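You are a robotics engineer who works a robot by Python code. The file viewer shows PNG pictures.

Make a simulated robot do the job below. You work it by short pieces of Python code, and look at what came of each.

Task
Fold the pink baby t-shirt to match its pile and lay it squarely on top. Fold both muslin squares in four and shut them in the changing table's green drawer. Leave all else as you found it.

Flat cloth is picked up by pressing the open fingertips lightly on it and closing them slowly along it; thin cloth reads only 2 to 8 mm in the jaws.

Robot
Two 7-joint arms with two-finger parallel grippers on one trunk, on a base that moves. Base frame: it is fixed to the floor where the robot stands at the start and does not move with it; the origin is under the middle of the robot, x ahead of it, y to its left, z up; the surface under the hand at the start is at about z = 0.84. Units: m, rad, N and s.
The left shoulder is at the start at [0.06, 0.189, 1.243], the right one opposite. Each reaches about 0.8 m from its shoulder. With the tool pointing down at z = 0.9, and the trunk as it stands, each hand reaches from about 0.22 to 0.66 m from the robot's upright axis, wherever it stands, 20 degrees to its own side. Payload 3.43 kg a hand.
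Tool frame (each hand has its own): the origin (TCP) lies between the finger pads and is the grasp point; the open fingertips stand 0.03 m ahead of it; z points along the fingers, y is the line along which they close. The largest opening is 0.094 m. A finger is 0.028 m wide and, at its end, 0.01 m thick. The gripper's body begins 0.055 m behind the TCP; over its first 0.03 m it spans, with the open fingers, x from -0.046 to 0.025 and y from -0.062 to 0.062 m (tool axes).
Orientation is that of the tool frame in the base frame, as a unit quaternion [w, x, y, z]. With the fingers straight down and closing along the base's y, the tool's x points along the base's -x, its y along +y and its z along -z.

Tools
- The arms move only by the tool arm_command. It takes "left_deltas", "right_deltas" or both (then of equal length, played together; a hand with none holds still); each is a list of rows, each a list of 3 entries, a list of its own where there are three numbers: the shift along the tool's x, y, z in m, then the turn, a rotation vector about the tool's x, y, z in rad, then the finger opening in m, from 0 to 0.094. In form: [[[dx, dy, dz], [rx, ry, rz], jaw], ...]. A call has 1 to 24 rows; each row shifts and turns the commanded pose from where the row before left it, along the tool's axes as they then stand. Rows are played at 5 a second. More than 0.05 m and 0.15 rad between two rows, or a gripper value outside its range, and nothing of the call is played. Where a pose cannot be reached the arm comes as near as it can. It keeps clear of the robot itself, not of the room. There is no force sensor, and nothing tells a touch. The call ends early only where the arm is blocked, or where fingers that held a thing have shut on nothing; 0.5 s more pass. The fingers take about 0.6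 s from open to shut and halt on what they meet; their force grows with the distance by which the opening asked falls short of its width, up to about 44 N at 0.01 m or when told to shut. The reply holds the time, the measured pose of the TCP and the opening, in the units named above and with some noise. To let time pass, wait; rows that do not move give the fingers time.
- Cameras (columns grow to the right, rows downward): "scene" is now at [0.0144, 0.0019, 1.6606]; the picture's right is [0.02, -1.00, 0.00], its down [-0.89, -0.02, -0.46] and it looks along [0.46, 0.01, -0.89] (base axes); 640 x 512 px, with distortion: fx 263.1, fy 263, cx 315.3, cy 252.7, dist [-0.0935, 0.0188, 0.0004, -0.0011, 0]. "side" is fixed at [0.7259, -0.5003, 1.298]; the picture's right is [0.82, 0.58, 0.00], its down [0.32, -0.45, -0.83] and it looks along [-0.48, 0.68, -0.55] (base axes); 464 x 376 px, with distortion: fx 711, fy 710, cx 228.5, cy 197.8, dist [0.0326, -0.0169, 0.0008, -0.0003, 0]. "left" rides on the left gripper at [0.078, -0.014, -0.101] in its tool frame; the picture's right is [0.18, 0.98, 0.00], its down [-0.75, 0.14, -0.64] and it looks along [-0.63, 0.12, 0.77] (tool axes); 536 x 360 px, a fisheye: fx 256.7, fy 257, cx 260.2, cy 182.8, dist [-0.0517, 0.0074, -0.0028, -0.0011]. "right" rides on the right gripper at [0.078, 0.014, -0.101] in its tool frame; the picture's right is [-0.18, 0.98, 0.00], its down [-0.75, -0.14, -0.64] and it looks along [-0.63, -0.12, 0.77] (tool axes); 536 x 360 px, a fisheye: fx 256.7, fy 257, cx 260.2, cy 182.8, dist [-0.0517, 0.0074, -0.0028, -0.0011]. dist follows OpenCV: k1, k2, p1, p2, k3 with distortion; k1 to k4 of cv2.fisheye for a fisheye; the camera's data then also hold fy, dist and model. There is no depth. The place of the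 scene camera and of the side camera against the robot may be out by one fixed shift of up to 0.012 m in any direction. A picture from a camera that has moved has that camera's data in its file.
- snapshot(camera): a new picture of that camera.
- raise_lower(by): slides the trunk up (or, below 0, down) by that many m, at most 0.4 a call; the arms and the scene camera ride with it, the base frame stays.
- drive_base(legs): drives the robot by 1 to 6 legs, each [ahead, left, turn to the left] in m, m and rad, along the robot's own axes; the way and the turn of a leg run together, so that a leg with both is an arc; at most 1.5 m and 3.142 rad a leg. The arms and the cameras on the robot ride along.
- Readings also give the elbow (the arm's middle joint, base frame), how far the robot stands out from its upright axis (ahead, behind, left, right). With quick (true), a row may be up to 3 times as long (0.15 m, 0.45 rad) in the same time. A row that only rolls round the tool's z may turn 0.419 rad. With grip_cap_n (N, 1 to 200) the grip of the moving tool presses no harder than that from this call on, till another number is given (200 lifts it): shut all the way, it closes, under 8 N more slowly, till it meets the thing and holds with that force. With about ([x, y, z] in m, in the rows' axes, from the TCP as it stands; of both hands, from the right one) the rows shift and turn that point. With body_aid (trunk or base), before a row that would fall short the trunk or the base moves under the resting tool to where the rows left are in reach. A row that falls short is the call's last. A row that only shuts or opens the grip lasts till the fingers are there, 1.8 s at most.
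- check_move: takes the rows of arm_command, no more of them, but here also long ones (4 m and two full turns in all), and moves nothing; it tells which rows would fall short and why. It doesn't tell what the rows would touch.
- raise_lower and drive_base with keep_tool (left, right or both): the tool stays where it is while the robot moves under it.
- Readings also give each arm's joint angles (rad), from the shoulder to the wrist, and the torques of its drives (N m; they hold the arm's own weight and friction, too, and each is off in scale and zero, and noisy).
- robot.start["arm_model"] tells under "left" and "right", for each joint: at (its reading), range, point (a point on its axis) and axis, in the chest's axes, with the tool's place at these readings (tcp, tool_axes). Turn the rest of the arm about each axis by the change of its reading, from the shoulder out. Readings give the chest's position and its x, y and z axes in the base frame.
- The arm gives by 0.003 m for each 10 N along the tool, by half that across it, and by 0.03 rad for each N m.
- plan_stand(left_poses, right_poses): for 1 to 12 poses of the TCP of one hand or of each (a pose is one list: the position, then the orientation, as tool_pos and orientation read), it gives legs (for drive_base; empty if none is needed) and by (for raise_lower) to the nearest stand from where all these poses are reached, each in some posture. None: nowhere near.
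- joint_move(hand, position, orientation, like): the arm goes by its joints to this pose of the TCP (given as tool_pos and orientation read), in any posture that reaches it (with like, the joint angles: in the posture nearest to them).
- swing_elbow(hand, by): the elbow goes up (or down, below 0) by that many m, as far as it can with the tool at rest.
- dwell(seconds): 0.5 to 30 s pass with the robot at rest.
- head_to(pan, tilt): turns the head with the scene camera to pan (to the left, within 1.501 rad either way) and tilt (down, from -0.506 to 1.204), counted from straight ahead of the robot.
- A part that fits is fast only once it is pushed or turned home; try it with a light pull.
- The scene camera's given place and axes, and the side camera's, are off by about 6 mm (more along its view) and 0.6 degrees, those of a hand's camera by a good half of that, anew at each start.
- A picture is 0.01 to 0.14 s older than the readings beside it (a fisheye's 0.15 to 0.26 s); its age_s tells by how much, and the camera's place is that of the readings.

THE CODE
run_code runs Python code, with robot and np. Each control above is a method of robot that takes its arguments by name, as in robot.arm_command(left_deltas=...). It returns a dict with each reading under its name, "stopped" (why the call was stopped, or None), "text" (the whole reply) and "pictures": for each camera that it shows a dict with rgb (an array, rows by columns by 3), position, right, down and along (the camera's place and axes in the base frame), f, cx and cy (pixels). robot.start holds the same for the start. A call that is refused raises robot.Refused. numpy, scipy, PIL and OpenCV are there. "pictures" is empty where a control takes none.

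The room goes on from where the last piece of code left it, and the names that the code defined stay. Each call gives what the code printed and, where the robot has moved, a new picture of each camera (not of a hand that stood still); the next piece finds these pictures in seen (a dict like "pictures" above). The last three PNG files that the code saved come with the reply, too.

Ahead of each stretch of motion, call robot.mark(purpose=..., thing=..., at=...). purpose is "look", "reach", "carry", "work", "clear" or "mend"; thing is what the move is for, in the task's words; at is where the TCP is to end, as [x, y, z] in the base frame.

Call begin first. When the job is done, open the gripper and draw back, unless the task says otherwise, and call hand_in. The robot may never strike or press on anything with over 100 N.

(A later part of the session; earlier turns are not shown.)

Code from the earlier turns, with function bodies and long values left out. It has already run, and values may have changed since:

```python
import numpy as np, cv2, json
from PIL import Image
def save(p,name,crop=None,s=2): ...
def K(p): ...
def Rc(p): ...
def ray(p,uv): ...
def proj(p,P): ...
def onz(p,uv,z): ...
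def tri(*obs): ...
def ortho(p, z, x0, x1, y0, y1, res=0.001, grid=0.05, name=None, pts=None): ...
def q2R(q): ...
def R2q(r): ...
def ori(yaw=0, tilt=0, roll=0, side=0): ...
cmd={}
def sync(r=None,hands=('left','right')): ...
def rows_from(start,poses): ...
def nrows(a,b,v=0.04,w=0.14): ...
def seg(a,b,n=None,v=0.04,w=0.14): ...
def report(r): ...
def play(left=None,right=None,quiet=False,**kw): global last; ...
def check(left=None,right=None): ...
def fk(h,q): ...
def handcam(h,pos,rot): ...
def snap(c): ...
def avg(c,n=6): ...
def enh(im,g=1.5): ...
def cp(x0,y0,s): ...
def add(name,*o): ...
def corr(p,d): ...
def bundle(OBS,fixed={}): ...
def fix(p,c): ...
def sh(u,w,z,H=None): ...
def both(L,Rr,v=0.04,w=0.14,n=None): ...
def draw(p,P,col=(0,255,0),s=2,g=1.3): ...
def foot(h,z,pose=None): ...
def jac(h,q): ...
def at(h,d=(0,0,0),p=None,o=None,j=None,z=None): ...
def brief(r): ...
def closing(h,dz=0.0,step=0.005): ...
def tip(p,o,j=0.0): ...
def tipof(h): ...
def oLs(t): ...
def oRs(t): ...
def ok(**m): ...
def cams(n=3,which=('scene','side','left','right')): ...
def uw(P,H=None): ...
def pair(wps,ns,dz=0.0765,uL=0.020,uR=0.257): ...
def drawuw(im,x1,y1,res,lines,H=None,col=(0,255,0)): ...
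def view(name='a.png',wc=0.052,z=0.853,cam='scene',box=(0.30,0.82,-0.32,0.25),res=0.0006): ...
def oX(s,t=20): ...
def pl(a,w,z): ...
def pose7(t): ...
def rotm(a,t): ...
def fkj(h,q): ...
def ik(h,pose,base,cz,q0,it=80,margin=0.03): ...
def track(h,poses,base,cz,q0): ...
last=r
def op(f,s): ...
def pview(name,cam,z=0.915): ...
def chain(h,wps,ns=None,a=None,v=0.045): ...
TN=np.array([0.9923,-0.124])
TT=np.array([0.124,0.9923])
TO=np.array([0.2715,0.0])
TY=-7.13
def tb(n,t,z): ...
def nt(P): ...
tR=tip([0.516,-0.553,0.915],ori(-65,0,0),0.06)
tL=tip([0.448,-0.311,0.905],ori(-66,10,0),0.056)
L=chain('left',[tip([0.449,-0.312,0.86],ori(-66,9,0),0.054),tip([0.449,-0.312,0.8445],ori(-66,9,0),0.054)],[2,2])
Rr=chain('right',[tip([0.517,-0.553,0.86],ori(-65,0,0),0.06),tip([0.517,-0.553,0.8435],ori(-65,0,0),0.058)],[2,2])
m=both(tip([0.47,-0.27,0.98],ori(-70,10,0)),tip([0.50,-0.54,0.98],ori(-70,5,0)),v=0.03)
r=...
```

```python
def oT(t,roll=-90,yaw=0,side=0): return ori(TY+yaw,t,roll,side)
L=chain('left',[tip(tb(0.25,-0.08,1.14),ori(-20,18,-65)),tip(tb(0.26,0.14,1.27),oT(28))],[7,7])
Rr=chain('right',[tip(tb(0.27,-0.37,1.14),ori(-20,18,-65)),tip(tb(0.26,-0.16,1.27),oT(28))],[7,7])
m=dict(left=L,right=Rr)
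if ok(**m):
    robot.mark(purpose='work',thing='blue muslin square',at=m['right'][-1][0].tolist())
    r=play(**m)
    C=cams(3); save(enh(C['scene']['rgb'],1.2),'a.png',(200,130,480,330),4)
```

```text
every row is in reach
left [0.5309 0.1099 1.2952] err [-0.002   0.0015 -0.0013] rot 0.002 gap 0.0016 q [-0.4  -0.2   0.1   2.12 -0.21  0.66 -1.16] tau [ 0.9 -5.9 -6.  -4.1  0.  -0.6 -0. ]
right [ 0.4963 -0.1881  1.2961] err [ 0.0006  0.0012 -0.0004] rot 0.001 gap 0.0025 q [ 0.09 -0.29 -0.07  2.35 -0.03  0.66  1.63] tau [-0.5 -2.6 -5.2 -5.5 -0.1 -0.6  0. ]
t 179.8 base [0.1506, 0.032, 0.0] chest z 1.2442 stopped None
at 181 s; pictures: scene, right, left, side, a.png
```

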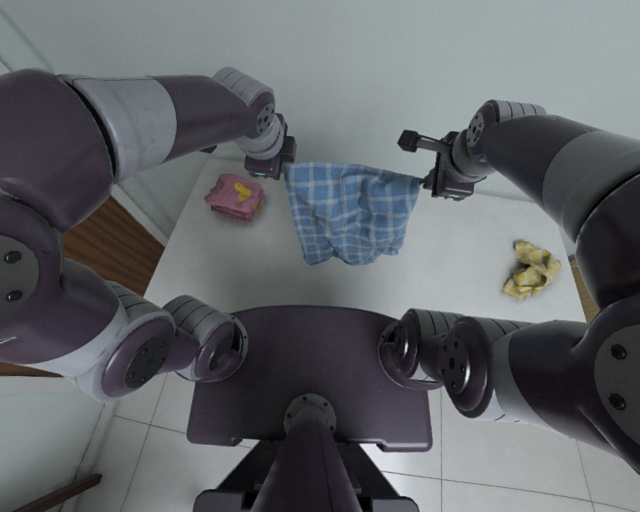

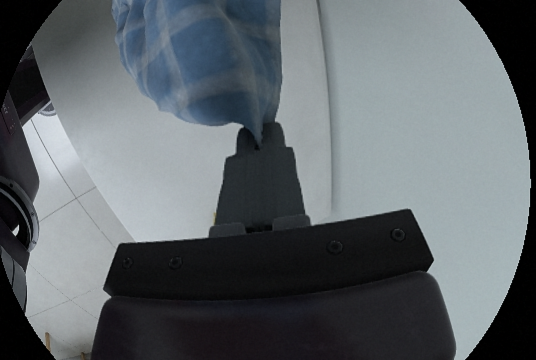

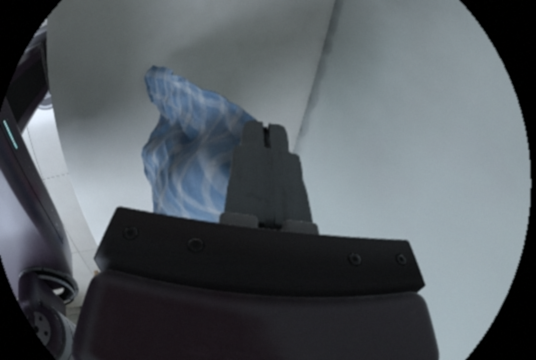

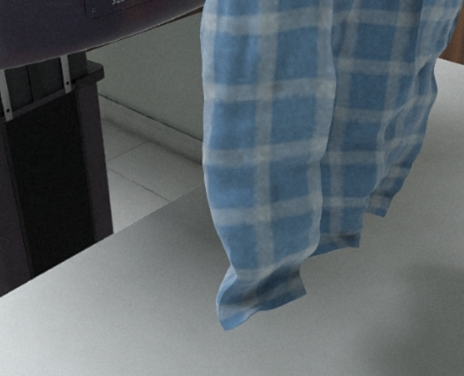

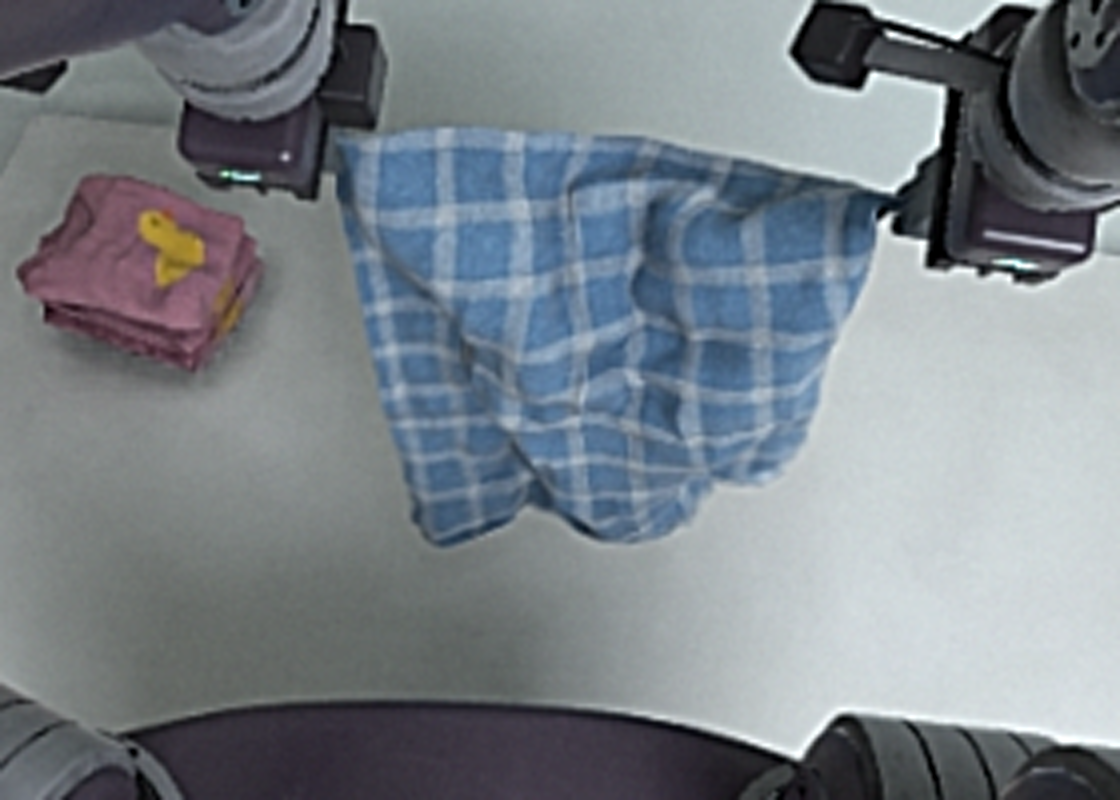

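```python
C=cams(3)
P,e=tri((C['scene'],(309,265)),(C['side'],(386,215)),(C['left'],(153,66))); print(nt(P),e)
print(nt(tipof('left')),nt(tipof('right')))
def onplane(p,uv,P0_,nrm):
    d=ray(p,uv);o=np.array(p['position']); return o+d*(((np.array(P0_)-o)@nrm)/(d@nrm))[:,None]
for n_ in (0.24,0.26): print(nt(onplane(C['side'],[(222,329),(305,293),(360,245),(386,215)],tb(n_,0,0),np.r_[TN,0])))
a=cp(200,130,4)
print(nt(onplane(C['scene'],[a(337,133),a(375,133),a(445,130),a(515,130),a(582,135),a(645,140),a(700,153),a(770,172),a(838,186),a(890,200)],tb(0.26,0,0),np.r_[TN,0])))
save(enh(C['side']['rgb'],1.3),'a.png',(170,0,464,350),3)
```

```text
[[0.2329 0.0877 0.8883]] [0.0133, 0.0073, 0.008]
[[0.26 0.14 1.27]] [[ 0.26 -0.16  1.27]]
[[ 0.24   -0.151   0.915 ]
 [ 0.24   -0.044   0.8819]
 [ 0.24    0.0413  0.8867]
 [ 0.24    0.0842  0.8993]]
[[ 0.26   -0.1725  0.9433]
 [ 0.26   -0.0735  0.9126]
 [ 0.26    0.0055  0.9171]
 [ 0.26    0.0452  0.9288]]
[[ 0.26    0.1352  1.2765]
 [ 0.26    0.1157  1.2795]
 [ 0.26    0.0806  1.2871]
 [ 0.26    0.0465  1.2926]
 [ 0.26    0.0144  1.2948]
 [ 0.26   -0.0155  1.2969]
 [ 0.26   -0.0424  1.2934]
 [ 0.26   -0.0775  1.2875]
 [ 0.26   -0.1114  1.2847]
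 [ 0.26   -0.1383  1.2806]]
at 182 s; pictures: a.png
```

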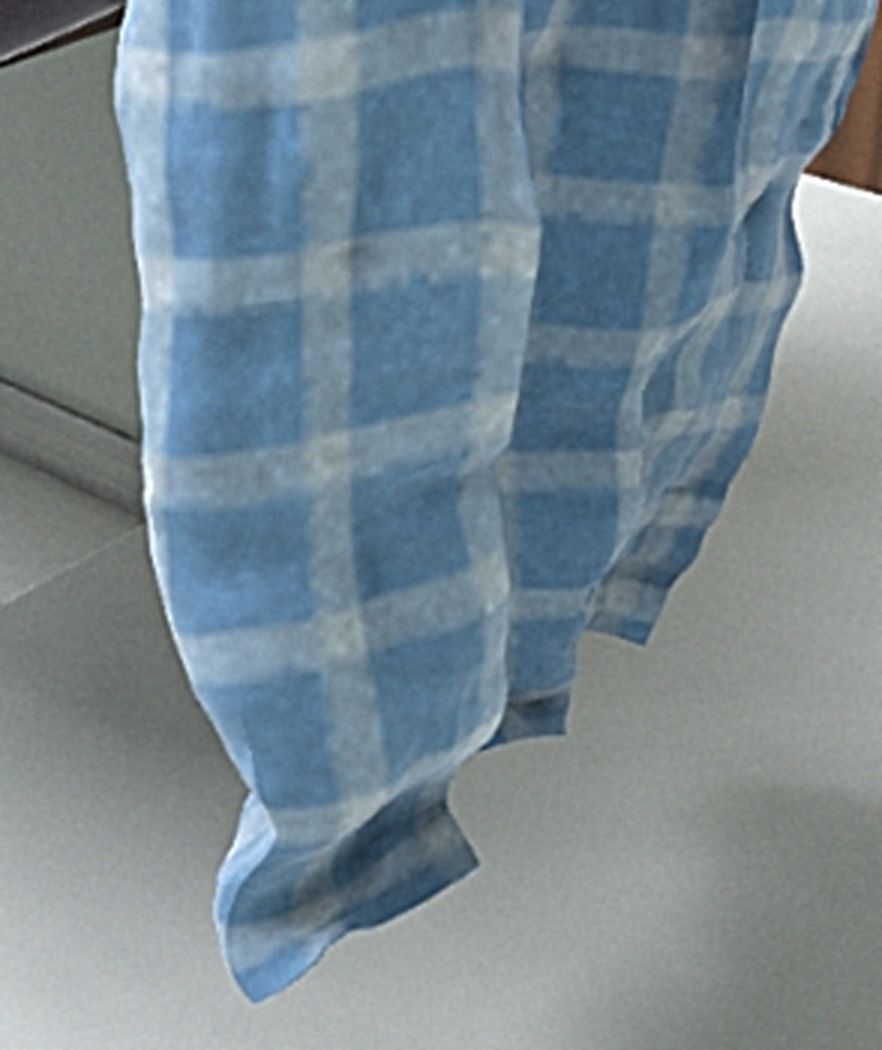

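```python
def tens(r):
    return r['left_joint torques'][0],r['right_joint torques'][0]
robot.mark(purpose='work',thing='blue muslin square',at=tip(tb(0.26,-0.18,1.27),oT(28))[0].tolist())
ims=[]
for d in (0.315,0.33):
    r=play(left=[tip(tb(0.26,-0.01+d/2,1.27),oT(28))],right=[tip(tb(0.26,-0.01-d/2,1.27),oT(28))],quiet=True)
    print(d,tens(r),r['left_joint torques'],r['right_joint torques'],np.linalg.norm(np.array(r['left_tool_pos'])-r['right_tool_pos']))
    ims.append(enh(avg('scene',2)['rgb'],1.2)[140:280,260:450])
    if tens(r)[0]>2.4 or tens(r)[1]>1.6: break
save(np.hstack(ims),'a.png',None,3.5)
```

```text
0.315 (0.56, -1.0) [0.56, -5.48, -6.18, -4.5, -0.13, -0.39, 0.03] [-1.0, -2.21, -5.39, -5.88, -0.15, -0.52, 0.08] 0.3155311870481269
0.33 (0.52, -0.97) [0.52, -5.77, -6.09, -4.07, -0.09, -0.55, 0.05] [-0.97, -2.44, -5.45, -5.87, -0.15, -0.53, 0.09] 0.3295763947857917
at 184 s; pictures: scene, right, left, side, a.png
```

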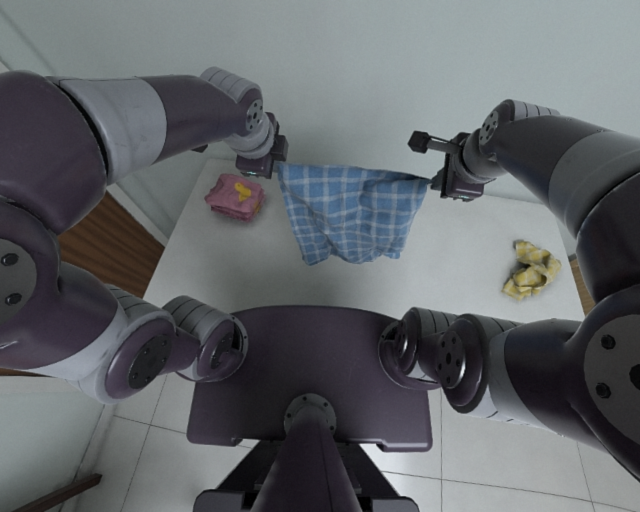

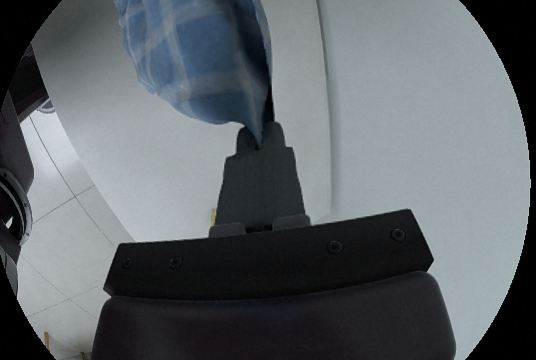

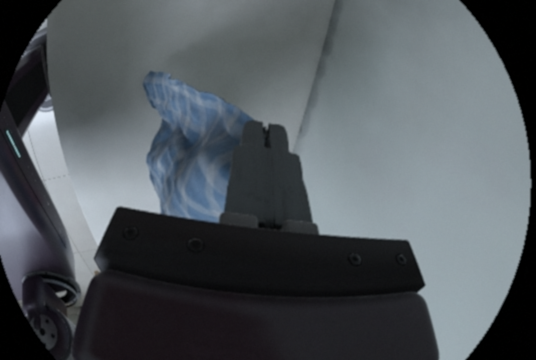

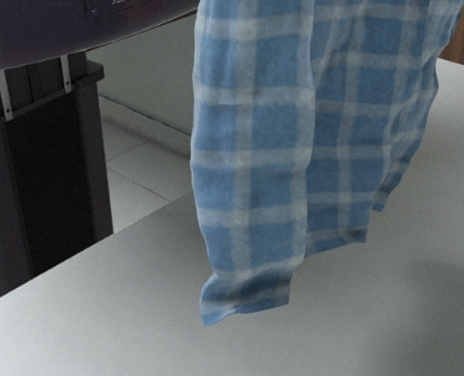

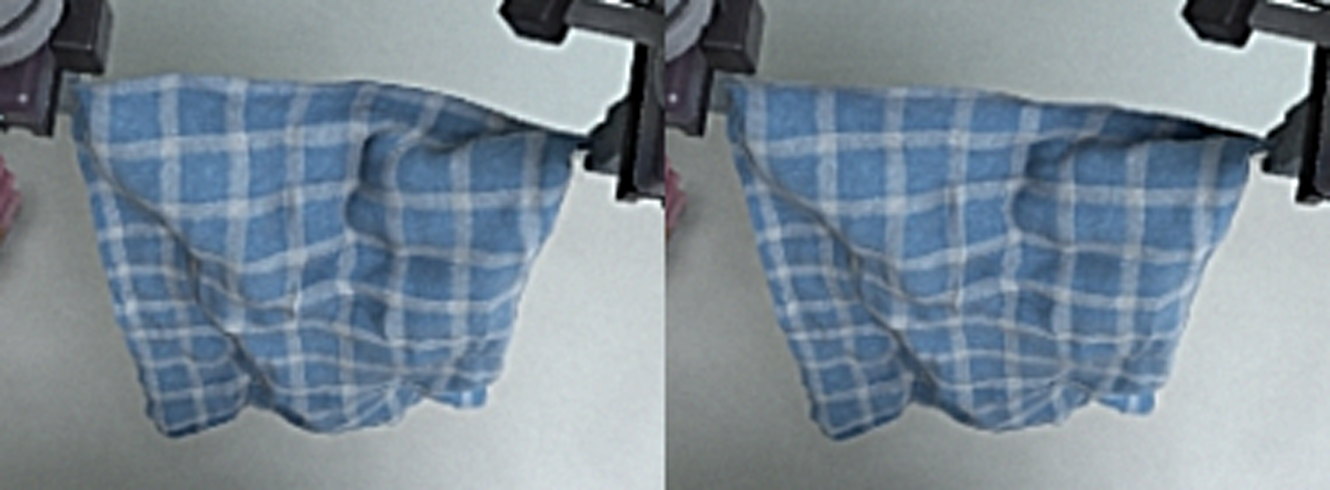

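```python
ims=[]
for d in (0.35,0.365):
    r=play(left=[tip(tb(0.26,-0.01+d/2,1.27),oT(28))],right=[tip(tb(0.26,-0.01-d/2,1.27),oT(28))],quiet=True)
    print(d,tens(r),r['left_joint torques'],r['right_joint torques'],np.linalg.norm(np.array(r['left_tool_pos'])-r['right_tool_pos']))
    ims.append(enh(avg('scene',2)['rgb'],1.2)[140:280,260:450])
    if tens(r)[0]>1.9 or tens(r)[0]<-0.2 or tens(r)[1]<-1.8 or tens(r)[1]>0: break
save(np.hstack(ims),'a.png',None,3.5)
```

```text
0.35 (3.86, 2.45) [3.86, -6.04, -5.87, -3.57, -1.08, -0.05, 0.09] [2.45, -2.54, -5.61, -6.21, -1.14, -0.82, 0.09] 0.34619104552255536
at 186 s; pictures: scene, right, left, side, a.png
```

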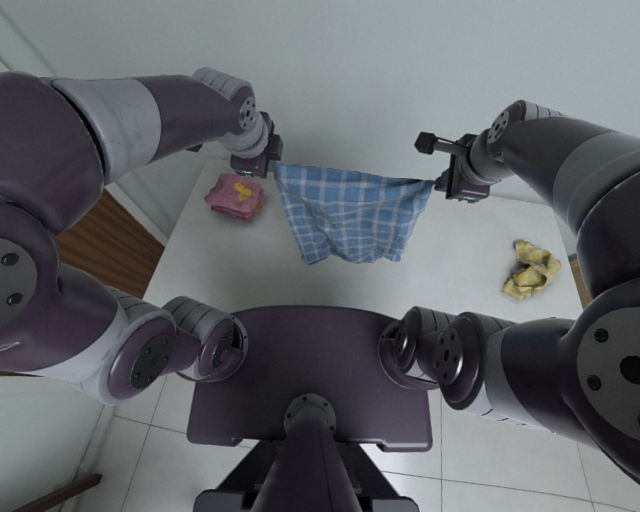

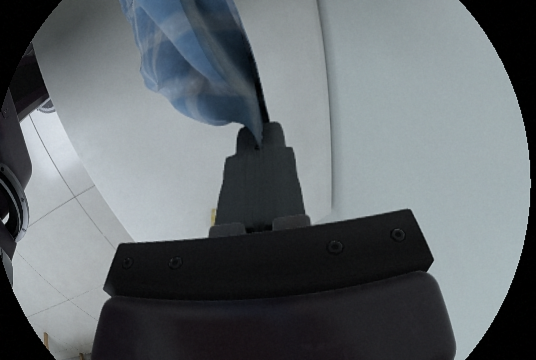

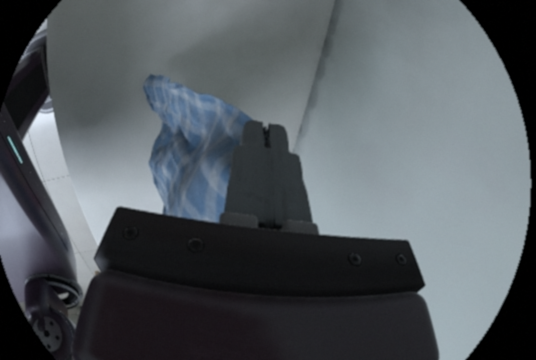

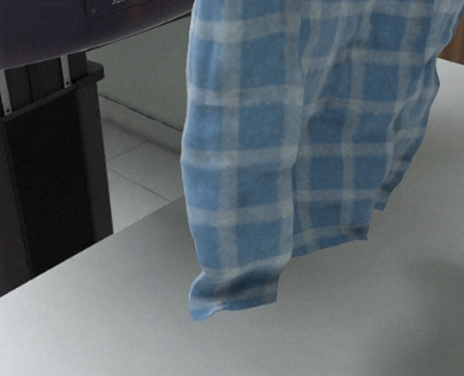

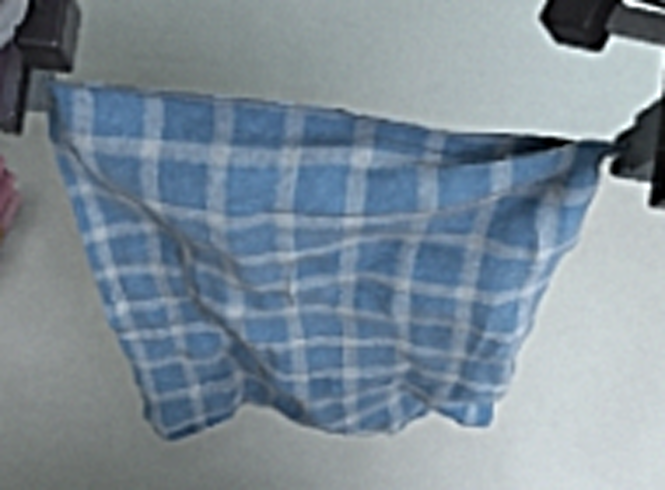

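```python
def pr(wps,ns,d,tc=-0.01,rl=-90,rr=-90):
    L=chain('left',[tip(tb(n,tc+d/2,z),oT(t,rl)) for n,z,t in wps],ns)
    Rr=chain('right',[tip(tb(n,tc-d/2,z),oT(t,rr)) for n,z,t in wps],ns)
    k=max(len(L),len(Rr))
    return dict(left=L,right=Rr)
m=pr([(0.30,1.27,30),(0.535,1.26,42)],[2,7],0.338,rr=-90)
wr=[(0.50,1.21,38),(0.40,1.13,28)]
if ok(**m):
    robot.mark(purpose='work',thing='blue muslin square',at=m['right'][-1][0].tolist())
    r=play(**m)
    C=cams(2,('scene',)); save(enh(C['scene']['rgb'],1.2),'a.png',(240,90,480,270),4)
```

```text
every row is in reach
left [0.8022 0.0942 1.2804] err [ 0.      0.0003 -0.0019] rot 0.004 gap 0.0016 q [-0.23  0.54  0.06  1.32 -0.14  0.5  -1.36] tau [  2.9 -15.6 -10.1  -4.7  -0.3  -0.6   0. ]
right [ 0.7626 -0.2411  1.2806] err [ 0.0023  0.0004 -0.0017] rot 0.004 gap 0.0025 q [ 0.16  0.43 -0.03  1.62  0.06  0.39  1.49] tau [  1.6 -12.6  -9.4  -5.9  -0.3  -0.9   0. ]
t 189.8 base [0.1507, 0.032, 0.0] chest z 1.2442 stopped None
at 190 s; pictures: scene, right, left, side, a.png
```

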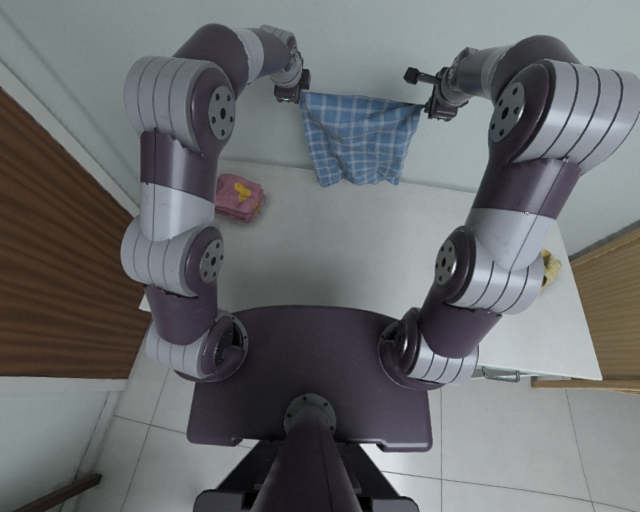

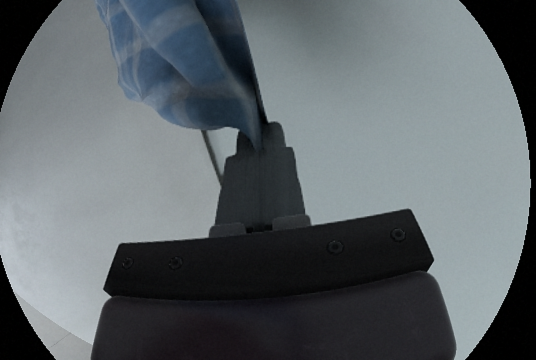

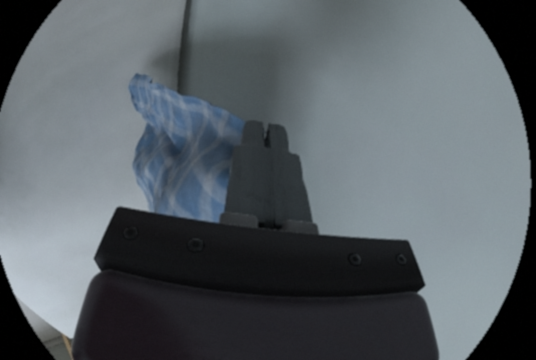

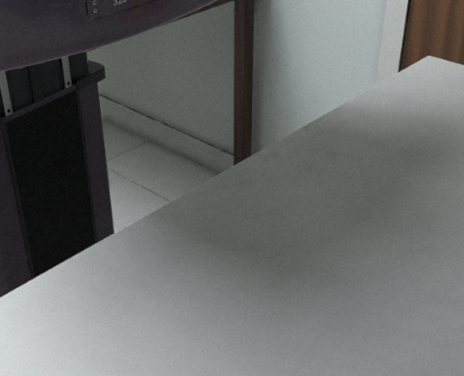

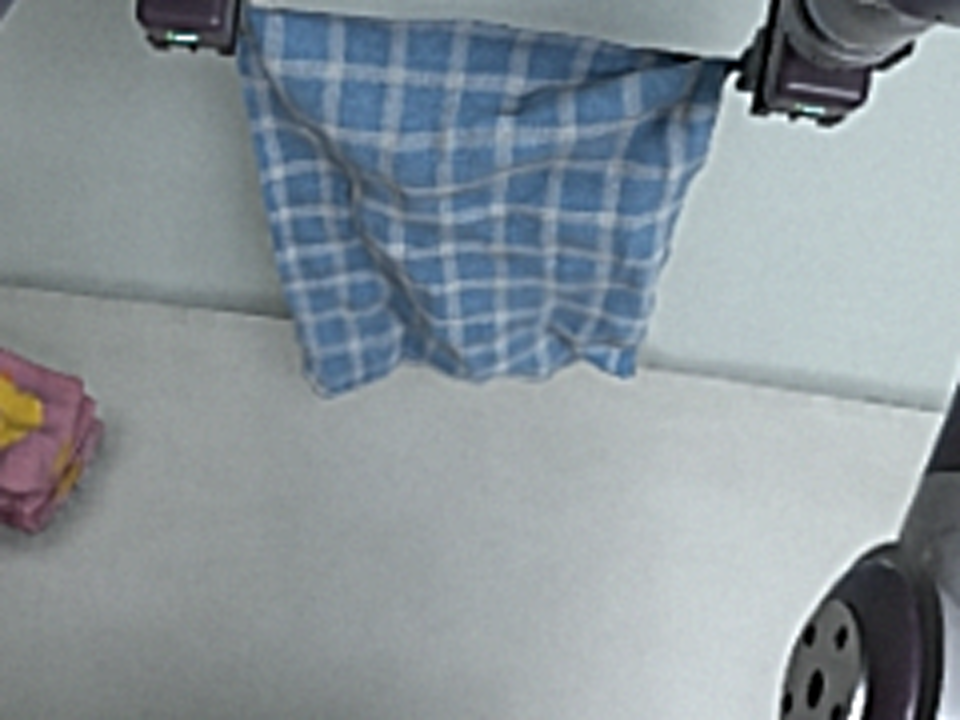

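```python
print(nt(tri((C['scene'],(320,188)),(fix(avg('left',2),'left'),(140,76)))[0]))
m=pr([(0.535,1.225,41),(0.49,1.18,36),(0.40,1.11,27),(0.29,1.01,15),(0.20,0.92,6),(0.145,0.865,2)],[2,2,4,5,4,3],0.334)
if ok(**m):
    robot.mark(purpose='work',thing='blue muslin square',at=m['right'][-1][0].tolist())
    r=play(**m)
    C=cams(3)
    def tview(name,cam='scene',z=0.848,box=(0.28,0.92,-0.45,0.30),res=0.0007,g=1.2):
        p=dict(C[cam]); p['rgb']=enh(p['rgb'],g)
        # table-aligned view: up=n, left=t
        n0,n1,t0,t1=box[0]-0.27,box[1]-0.27,box[2],box[3]
        ns=np.arange(n1,n0,-res); ts=np.arange(t1,t0,-res); N,T=np.meshgrid(ns,ts,indexing='ij')
        XY=TO+N.reshape(-1,1)*TN+T.reshape(-1,1)*TT
        uv=proj(p,np.c_[XY,np.full(len(XY),z)]).astype(np.float32)
        im=cv2.remap(p['rgb'],uv[:,0].reshape(N.shape),uv[:,1].reshape(N.shape),cv2.INTER_CUBIC); ov=im.copy()
        G=[('n',v,int(round((n1-v)/res))) for v in np.arange(np.ceil(n0/.05)*.05,n1,.05)]+[('t',v,int(round((t1-v)/res))) for v in np.arange(np.ceil(t0/.05)*.05,t1,.05)]
        for k,v,i in G: cv2.line(ov,(0,i) if k=='n' else (i,0),(im.shape[1],i) if k=='n' else (i,im.shape[0]),(255,255,0),1)
        im=cv2.addWeighted(ov,0.25,im,0.75,0)
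        for k,v,i in G: cv2.putText(im,'%.2f'%v,(0,i+4) if k=='n' else (i-16,12),0,0.4,(255,0,0),1)
        Image.fromarray(im).save(name)
    tview('a.png')
```

```text
[[0.585  0.0889 0.8499]]
every row is in reach
left [0.433  0.139  0.8939] err [-0.0008  0.0011 -0.0011] rot 0.003 gap 0.0016 q [-0.35  0.14  1.42  1.52 -0.59  0.02 -0.76] tau [ 0.9 -9.  -6.2  0.5  0.2  0.1  0.1]
right [ 0.3926 -0.1925  0.8945] err [ 0.0002  0.001  -0.0005] rot 0.009 gap 0.0025 q [ 0.17 -0.13  1.69  1.57  0.28 -0.02  1.25] tau [-0.3 -5.8 -6.8 -1.1 -0.2 -0.1  0.1]
t 198.5 base [0.1506, 0.032, 0.0] chest z 1.2442 stopped None
at 199 s; pictures: scene, right, left, side, a.png
```

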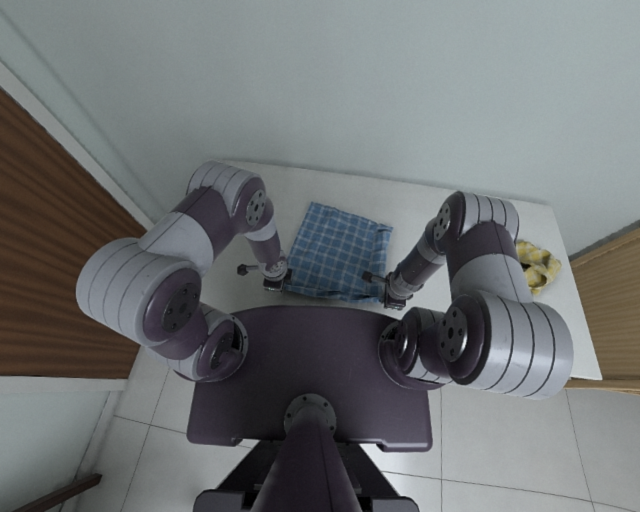

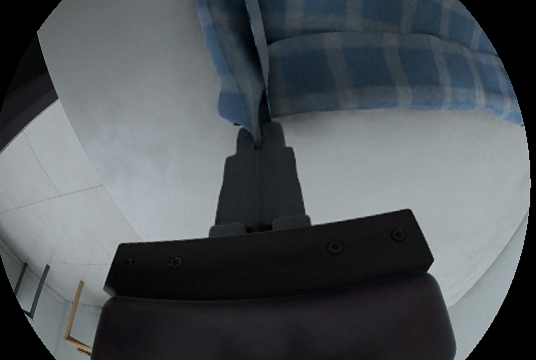

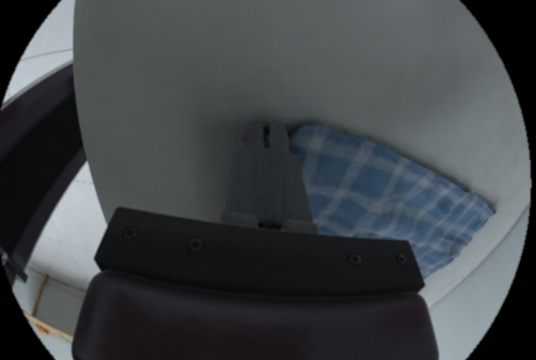

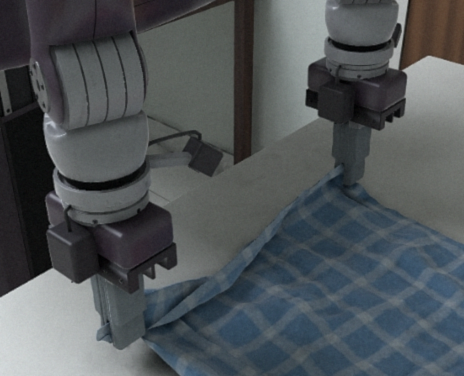

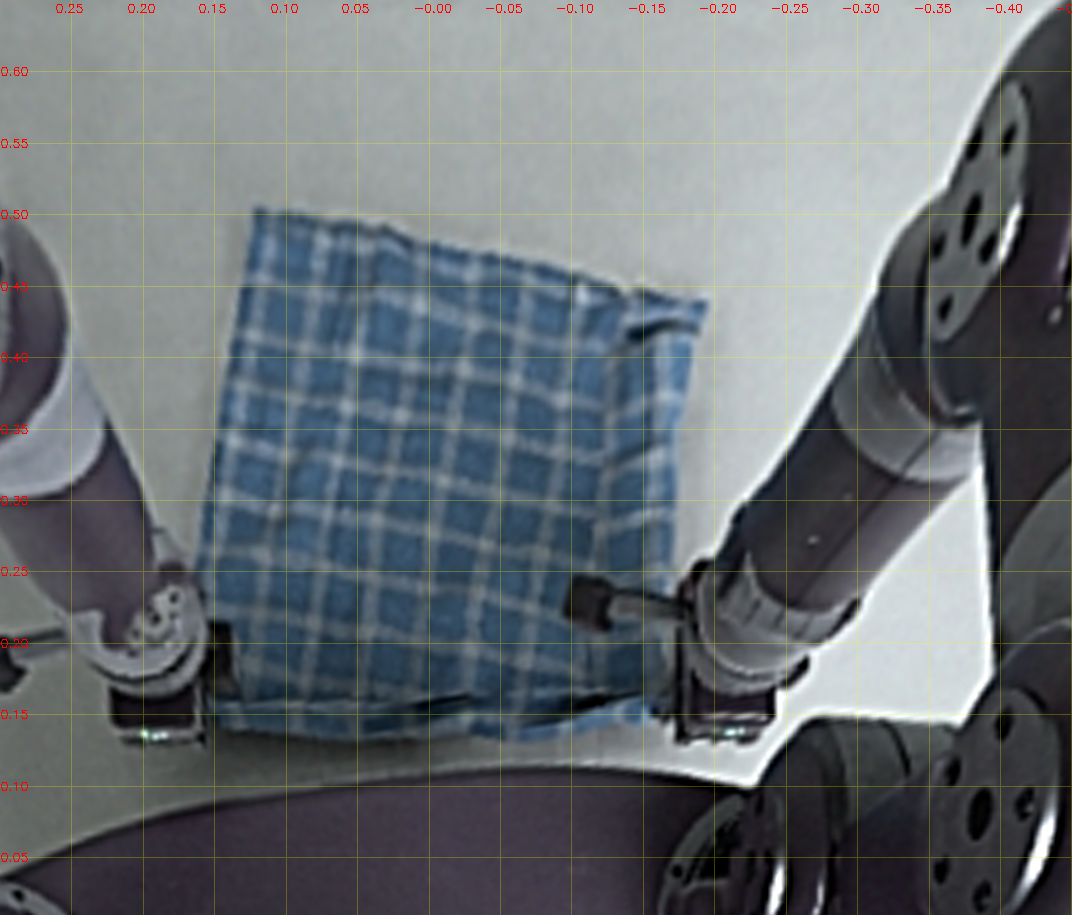

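```python
L=chain('left',[tip(tb(0.14,0.155,0.853),oT(1)),tip(tb(0.138,0.155,0.853),oT(1),0.03),tip(tb(0.125,0.165,0.885),oT(1),0.03),tip(tb(0.22,0.22,0.98),oT(3),0.04)],[2,2,2,3])
Rr=chain('right',[tip(tb(0.14,-0.177,0.853),oT(1)),tip(tb(0.138,-0.177,0.853),oT(1),0.03),tip(tb(0.125,-0.187,0.885),oT(1),0.03),tip(tb(0.2,-0.27,0.98),oT(3,-60),0.04)],[2,2,2,3])
m=dict(left=L,right=Rr)
if ok(**m):
    robot.mark(purpose='clear',thing='blue muslin square',at=m['right'][-1][0].tolist())
    r=play(**m)
    C=cams(4); tview('a.png',box=(0.33,0.82,-0.27,0.22),res=0.0005); save(enh(C['side']['rgb'],1.4),'b.png',(60,150,464,376),3); tview('c.png','left',box=(0.33,0.82,-0.27,0.22),res=0.0005)
```

```text
every row is in reach
left [0.5145 0.1924 1.0089] err [-0.001   0.0012 -0.0011] rot 0.006 gap 0.0406 q [-0.08  0.45  0.37  2.13 -0.    0.13 -1.61] tau [  1.1 -11.   -6.8  -0.4   0.1  -0.    0.1]
right [ 0.4359 -0.2915  1.0101] err [0.001  0.001  0.0001] rot 0.001 gap 0.0405 q [ 0.55  0.58  0.07  2.47 -0.68 -0.04  1.3 ] tau [-0.9 -9.1 -6.1 -0.6 -0.2 -0.1  0.1]
t 207.5 base [0.1506, 0.032, 0.0] chest z 1.2475 stopped None
at 207 s; pictures: scene, right, left, side, a.png, b.png, c.png
```

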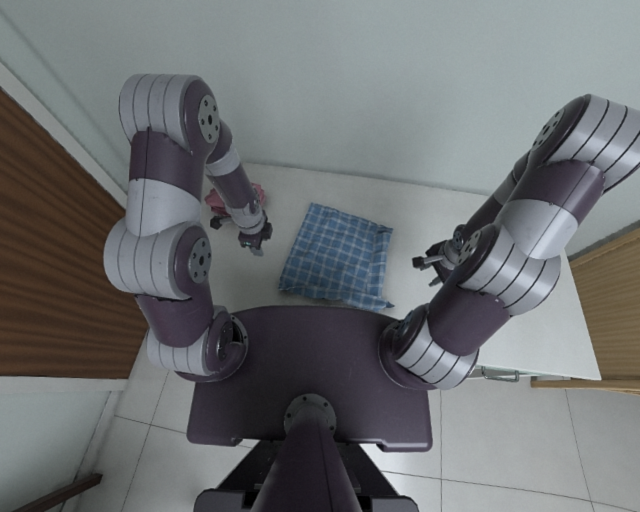

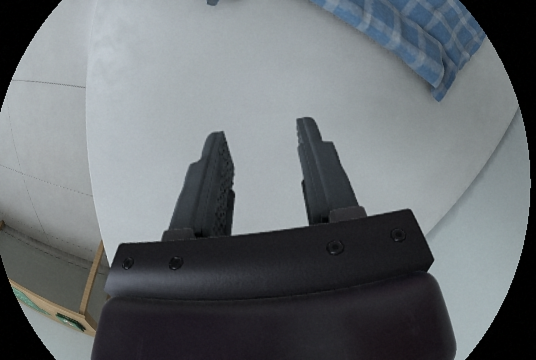

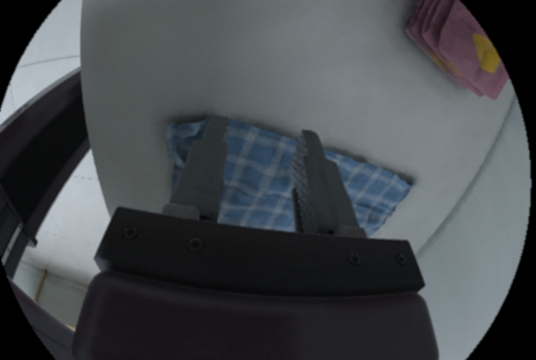

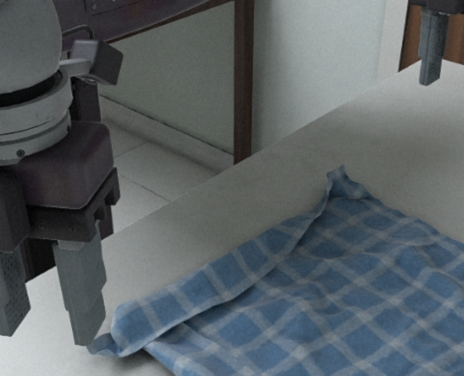

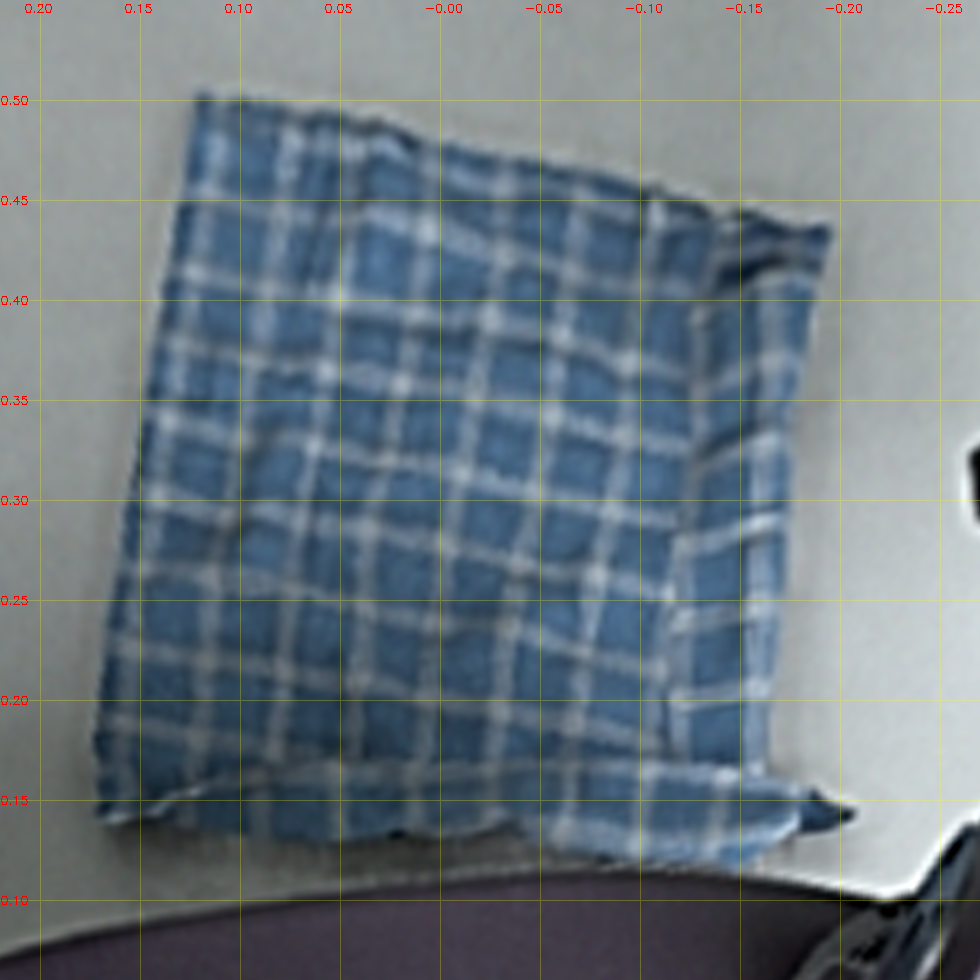

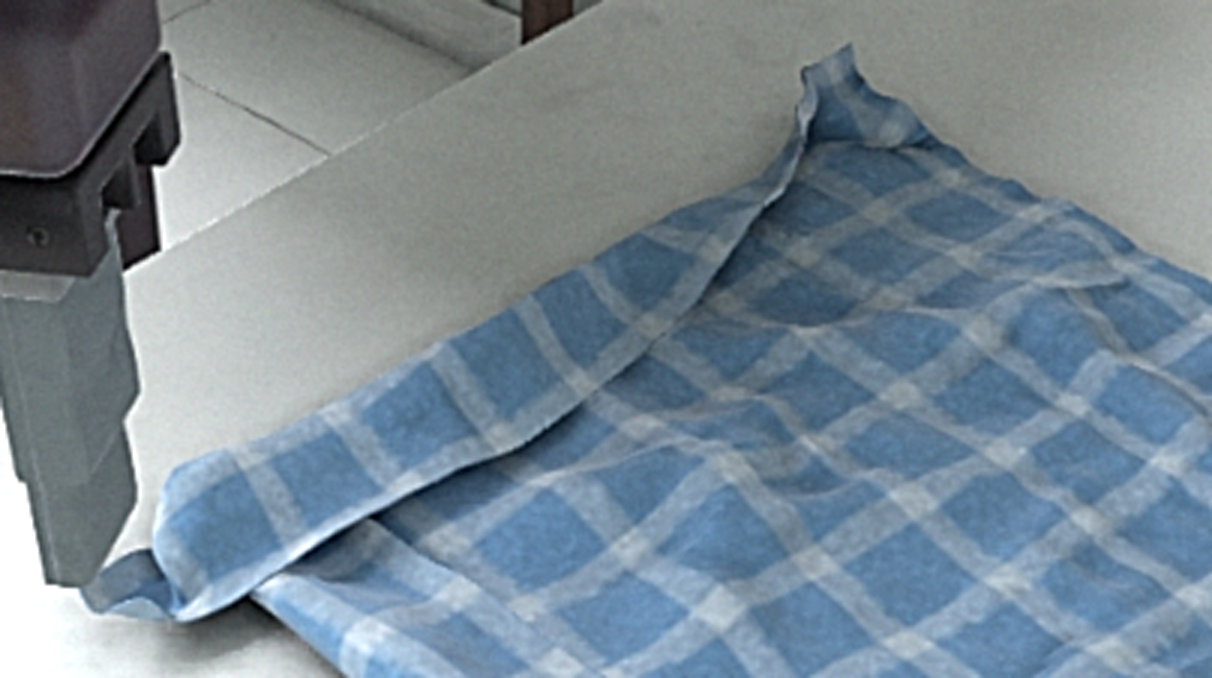

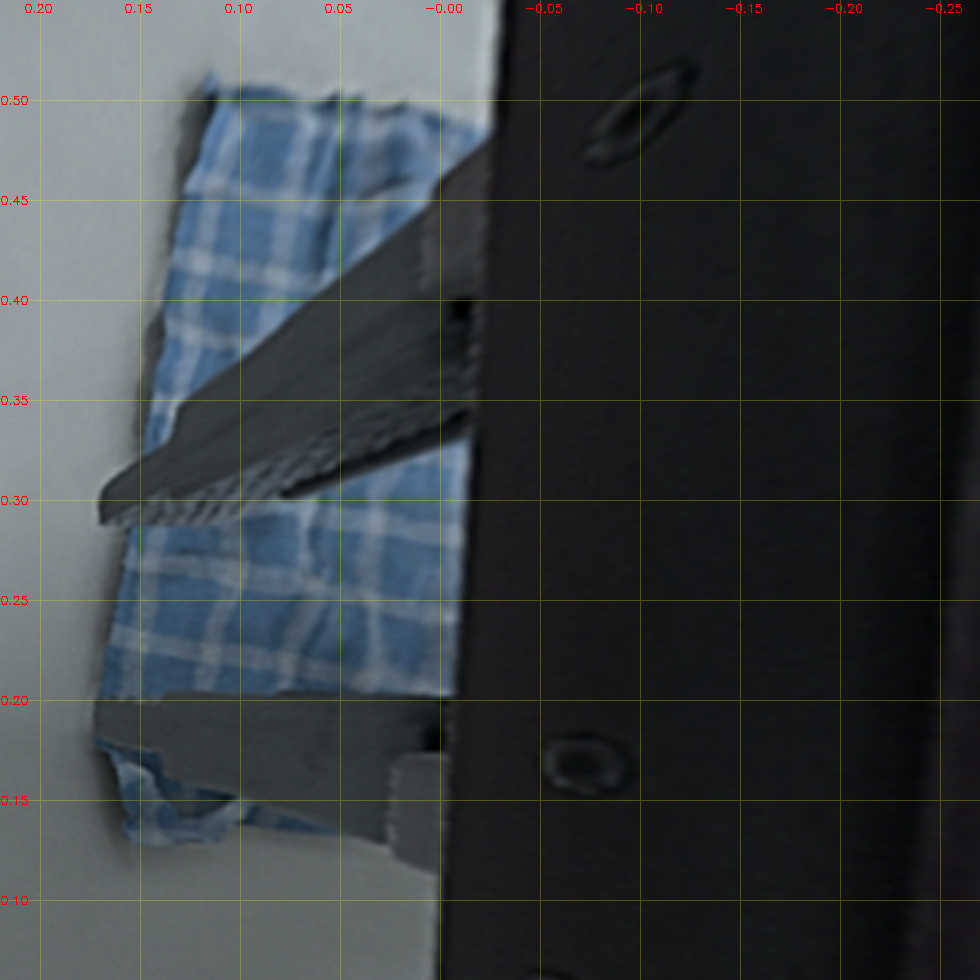

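```python
tL=tip(tb(0.484,0.106,0.895),oT(3,-90,-8),0.036); tR=tip(tb(0.425,-0.175,0.925),oT(0,-90,-5),0.04)
m=both(tL,tR,v=0.04,w=0.145)
if ok(**m):
    robot.mark(purpose='reach',thing='blue muslin square',at=tR[0].tolist())
    r=play(**m)
    C=cams(4)
    Image.fromarray(draw(C['left'],foot('left',0.847),g=1.3,s=3)[:720,300:1300]).save('a.png')
    save(enh(C['right']['rgb'],1.3),'b.png',(100,0,400,200),4)
    tview('c.png','right',box=(0.55,0.78,-0.25,-0.03),res=0.00025)
```

```text
right hand would fall short: row 2, 3, 4, 5, 6, 7, 8 (row 2: joint 7 at its end (1 is at the shoulder); short by 0.032 m and 0.07 rad; another posture of the arm reaches the last pose; with body_aid the robot looks for a place from which the rows are in reach)
at 207 s; pictures: scene, side
```

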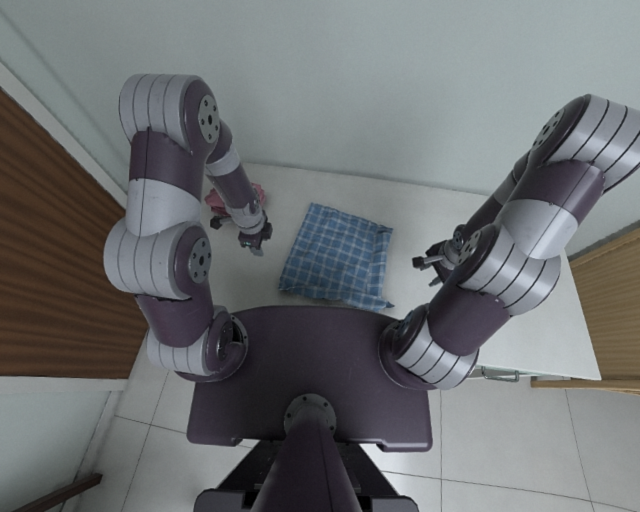

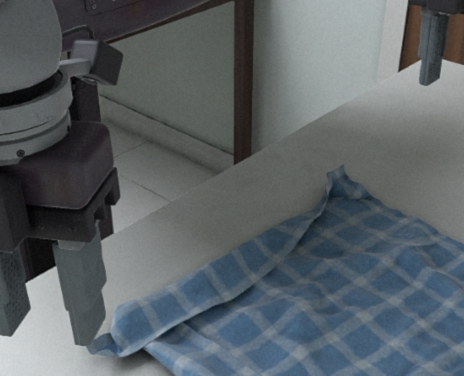

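```python
def jmove(h,t,like=None):
    global last
    kw={} if like is None else {'like':[float(a) for a in like]}
    r=robot.joint_move(hand=h,position=[float(a) for a in t[0]],orientation=R2q(t[1]),**kw); last=r
    cmd[h]=(np.array(t[0],float),t[1],cmd[h][2]); report(r); return r
def curbase(): return last['robot x, y, heading'],last['chest position'][2]
q,e=ik('right',tR,*curbase(),[0.2,1.1,0.1,1.3,0,0.6,1.5]); print(q,e)
robot.mark(purpose='reach',thing='blue muslin square',at=tR[0].tolist())
jmove('right',tR,q)
L=chain('left',[tL])
if ok(left=L):
    robot.mark(purpose='reach',thing='blue muslin square',at=tL[0].tolist())
    r=play(left=L)
    C=cams(4)
    Image.fromarray(draw(C['left'],foot('left',0.847),g=1.3,s=3)[:720,300:1300]).save('a.png')
    save(enh(C['right']['rgb'],1.3),'b.png',(100,0,400,200),4)
    tview('c.png','right',box=(0.55,0.78,-0.25,-0.03),res=0.00025)
```

```text
[ 0.1549  0.997   0.1424  1.4367 -0.0006  0.567   1.6281] 2.214336130083955e-05
left [0.5136 0.1929 1.0089] err [-0.0019  0.0017 -0.0011] rot 0.006 gap 0.0406 q [-0.08  0.5   0.24  2.22 -0.    0.12 -1.6 ] tau [  1.  -10.9  -6.2  -1.    0.2   0.    0. ]
right [ 0.6718 -0.2262  0.9549] err [ 0.0003  0.0002 -0.0001] rot 0.005 gap 0.0405 q [ 0.14  1.02  0.05  1.5  -0.01  0.57  1.64] tau [ -0.2 -15.9  -9.1  -3.2  -0.   -0.    0. ]
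t 209.5 base [0.1506, 0.032, 0.0] chest z 1.2413 stopped None
every row is in reach
left [0.7623 0.0471 0.9244] err [-0.0011  0.0015 -0.0006] rot 0.005 gap 0.0376 q [-0.3   1.49 -0.13  0.79 -0.    0.93 -1.53] tau [  0.7 -19.1 -10.5  -3.2   0.2  -0.1   0.1]
right [ 0.6712 -0.2263  0.9554] err [-0.0003  0.0001  0.0004] rot 0.005 gap 0.0405 q [ 0.14  1.01  0.06  1.51 -0.01  0.56  1.64] tau [ -0.6 -15.   -9.4  -3.7  -0.1   0.1   0. ]
t 211.4 base [0.1506, 0.032, 0.0] chest z 1.2414 stopped None
at 211 s; pictures: scene, right, left, side, a.png, b.png, c.png
```

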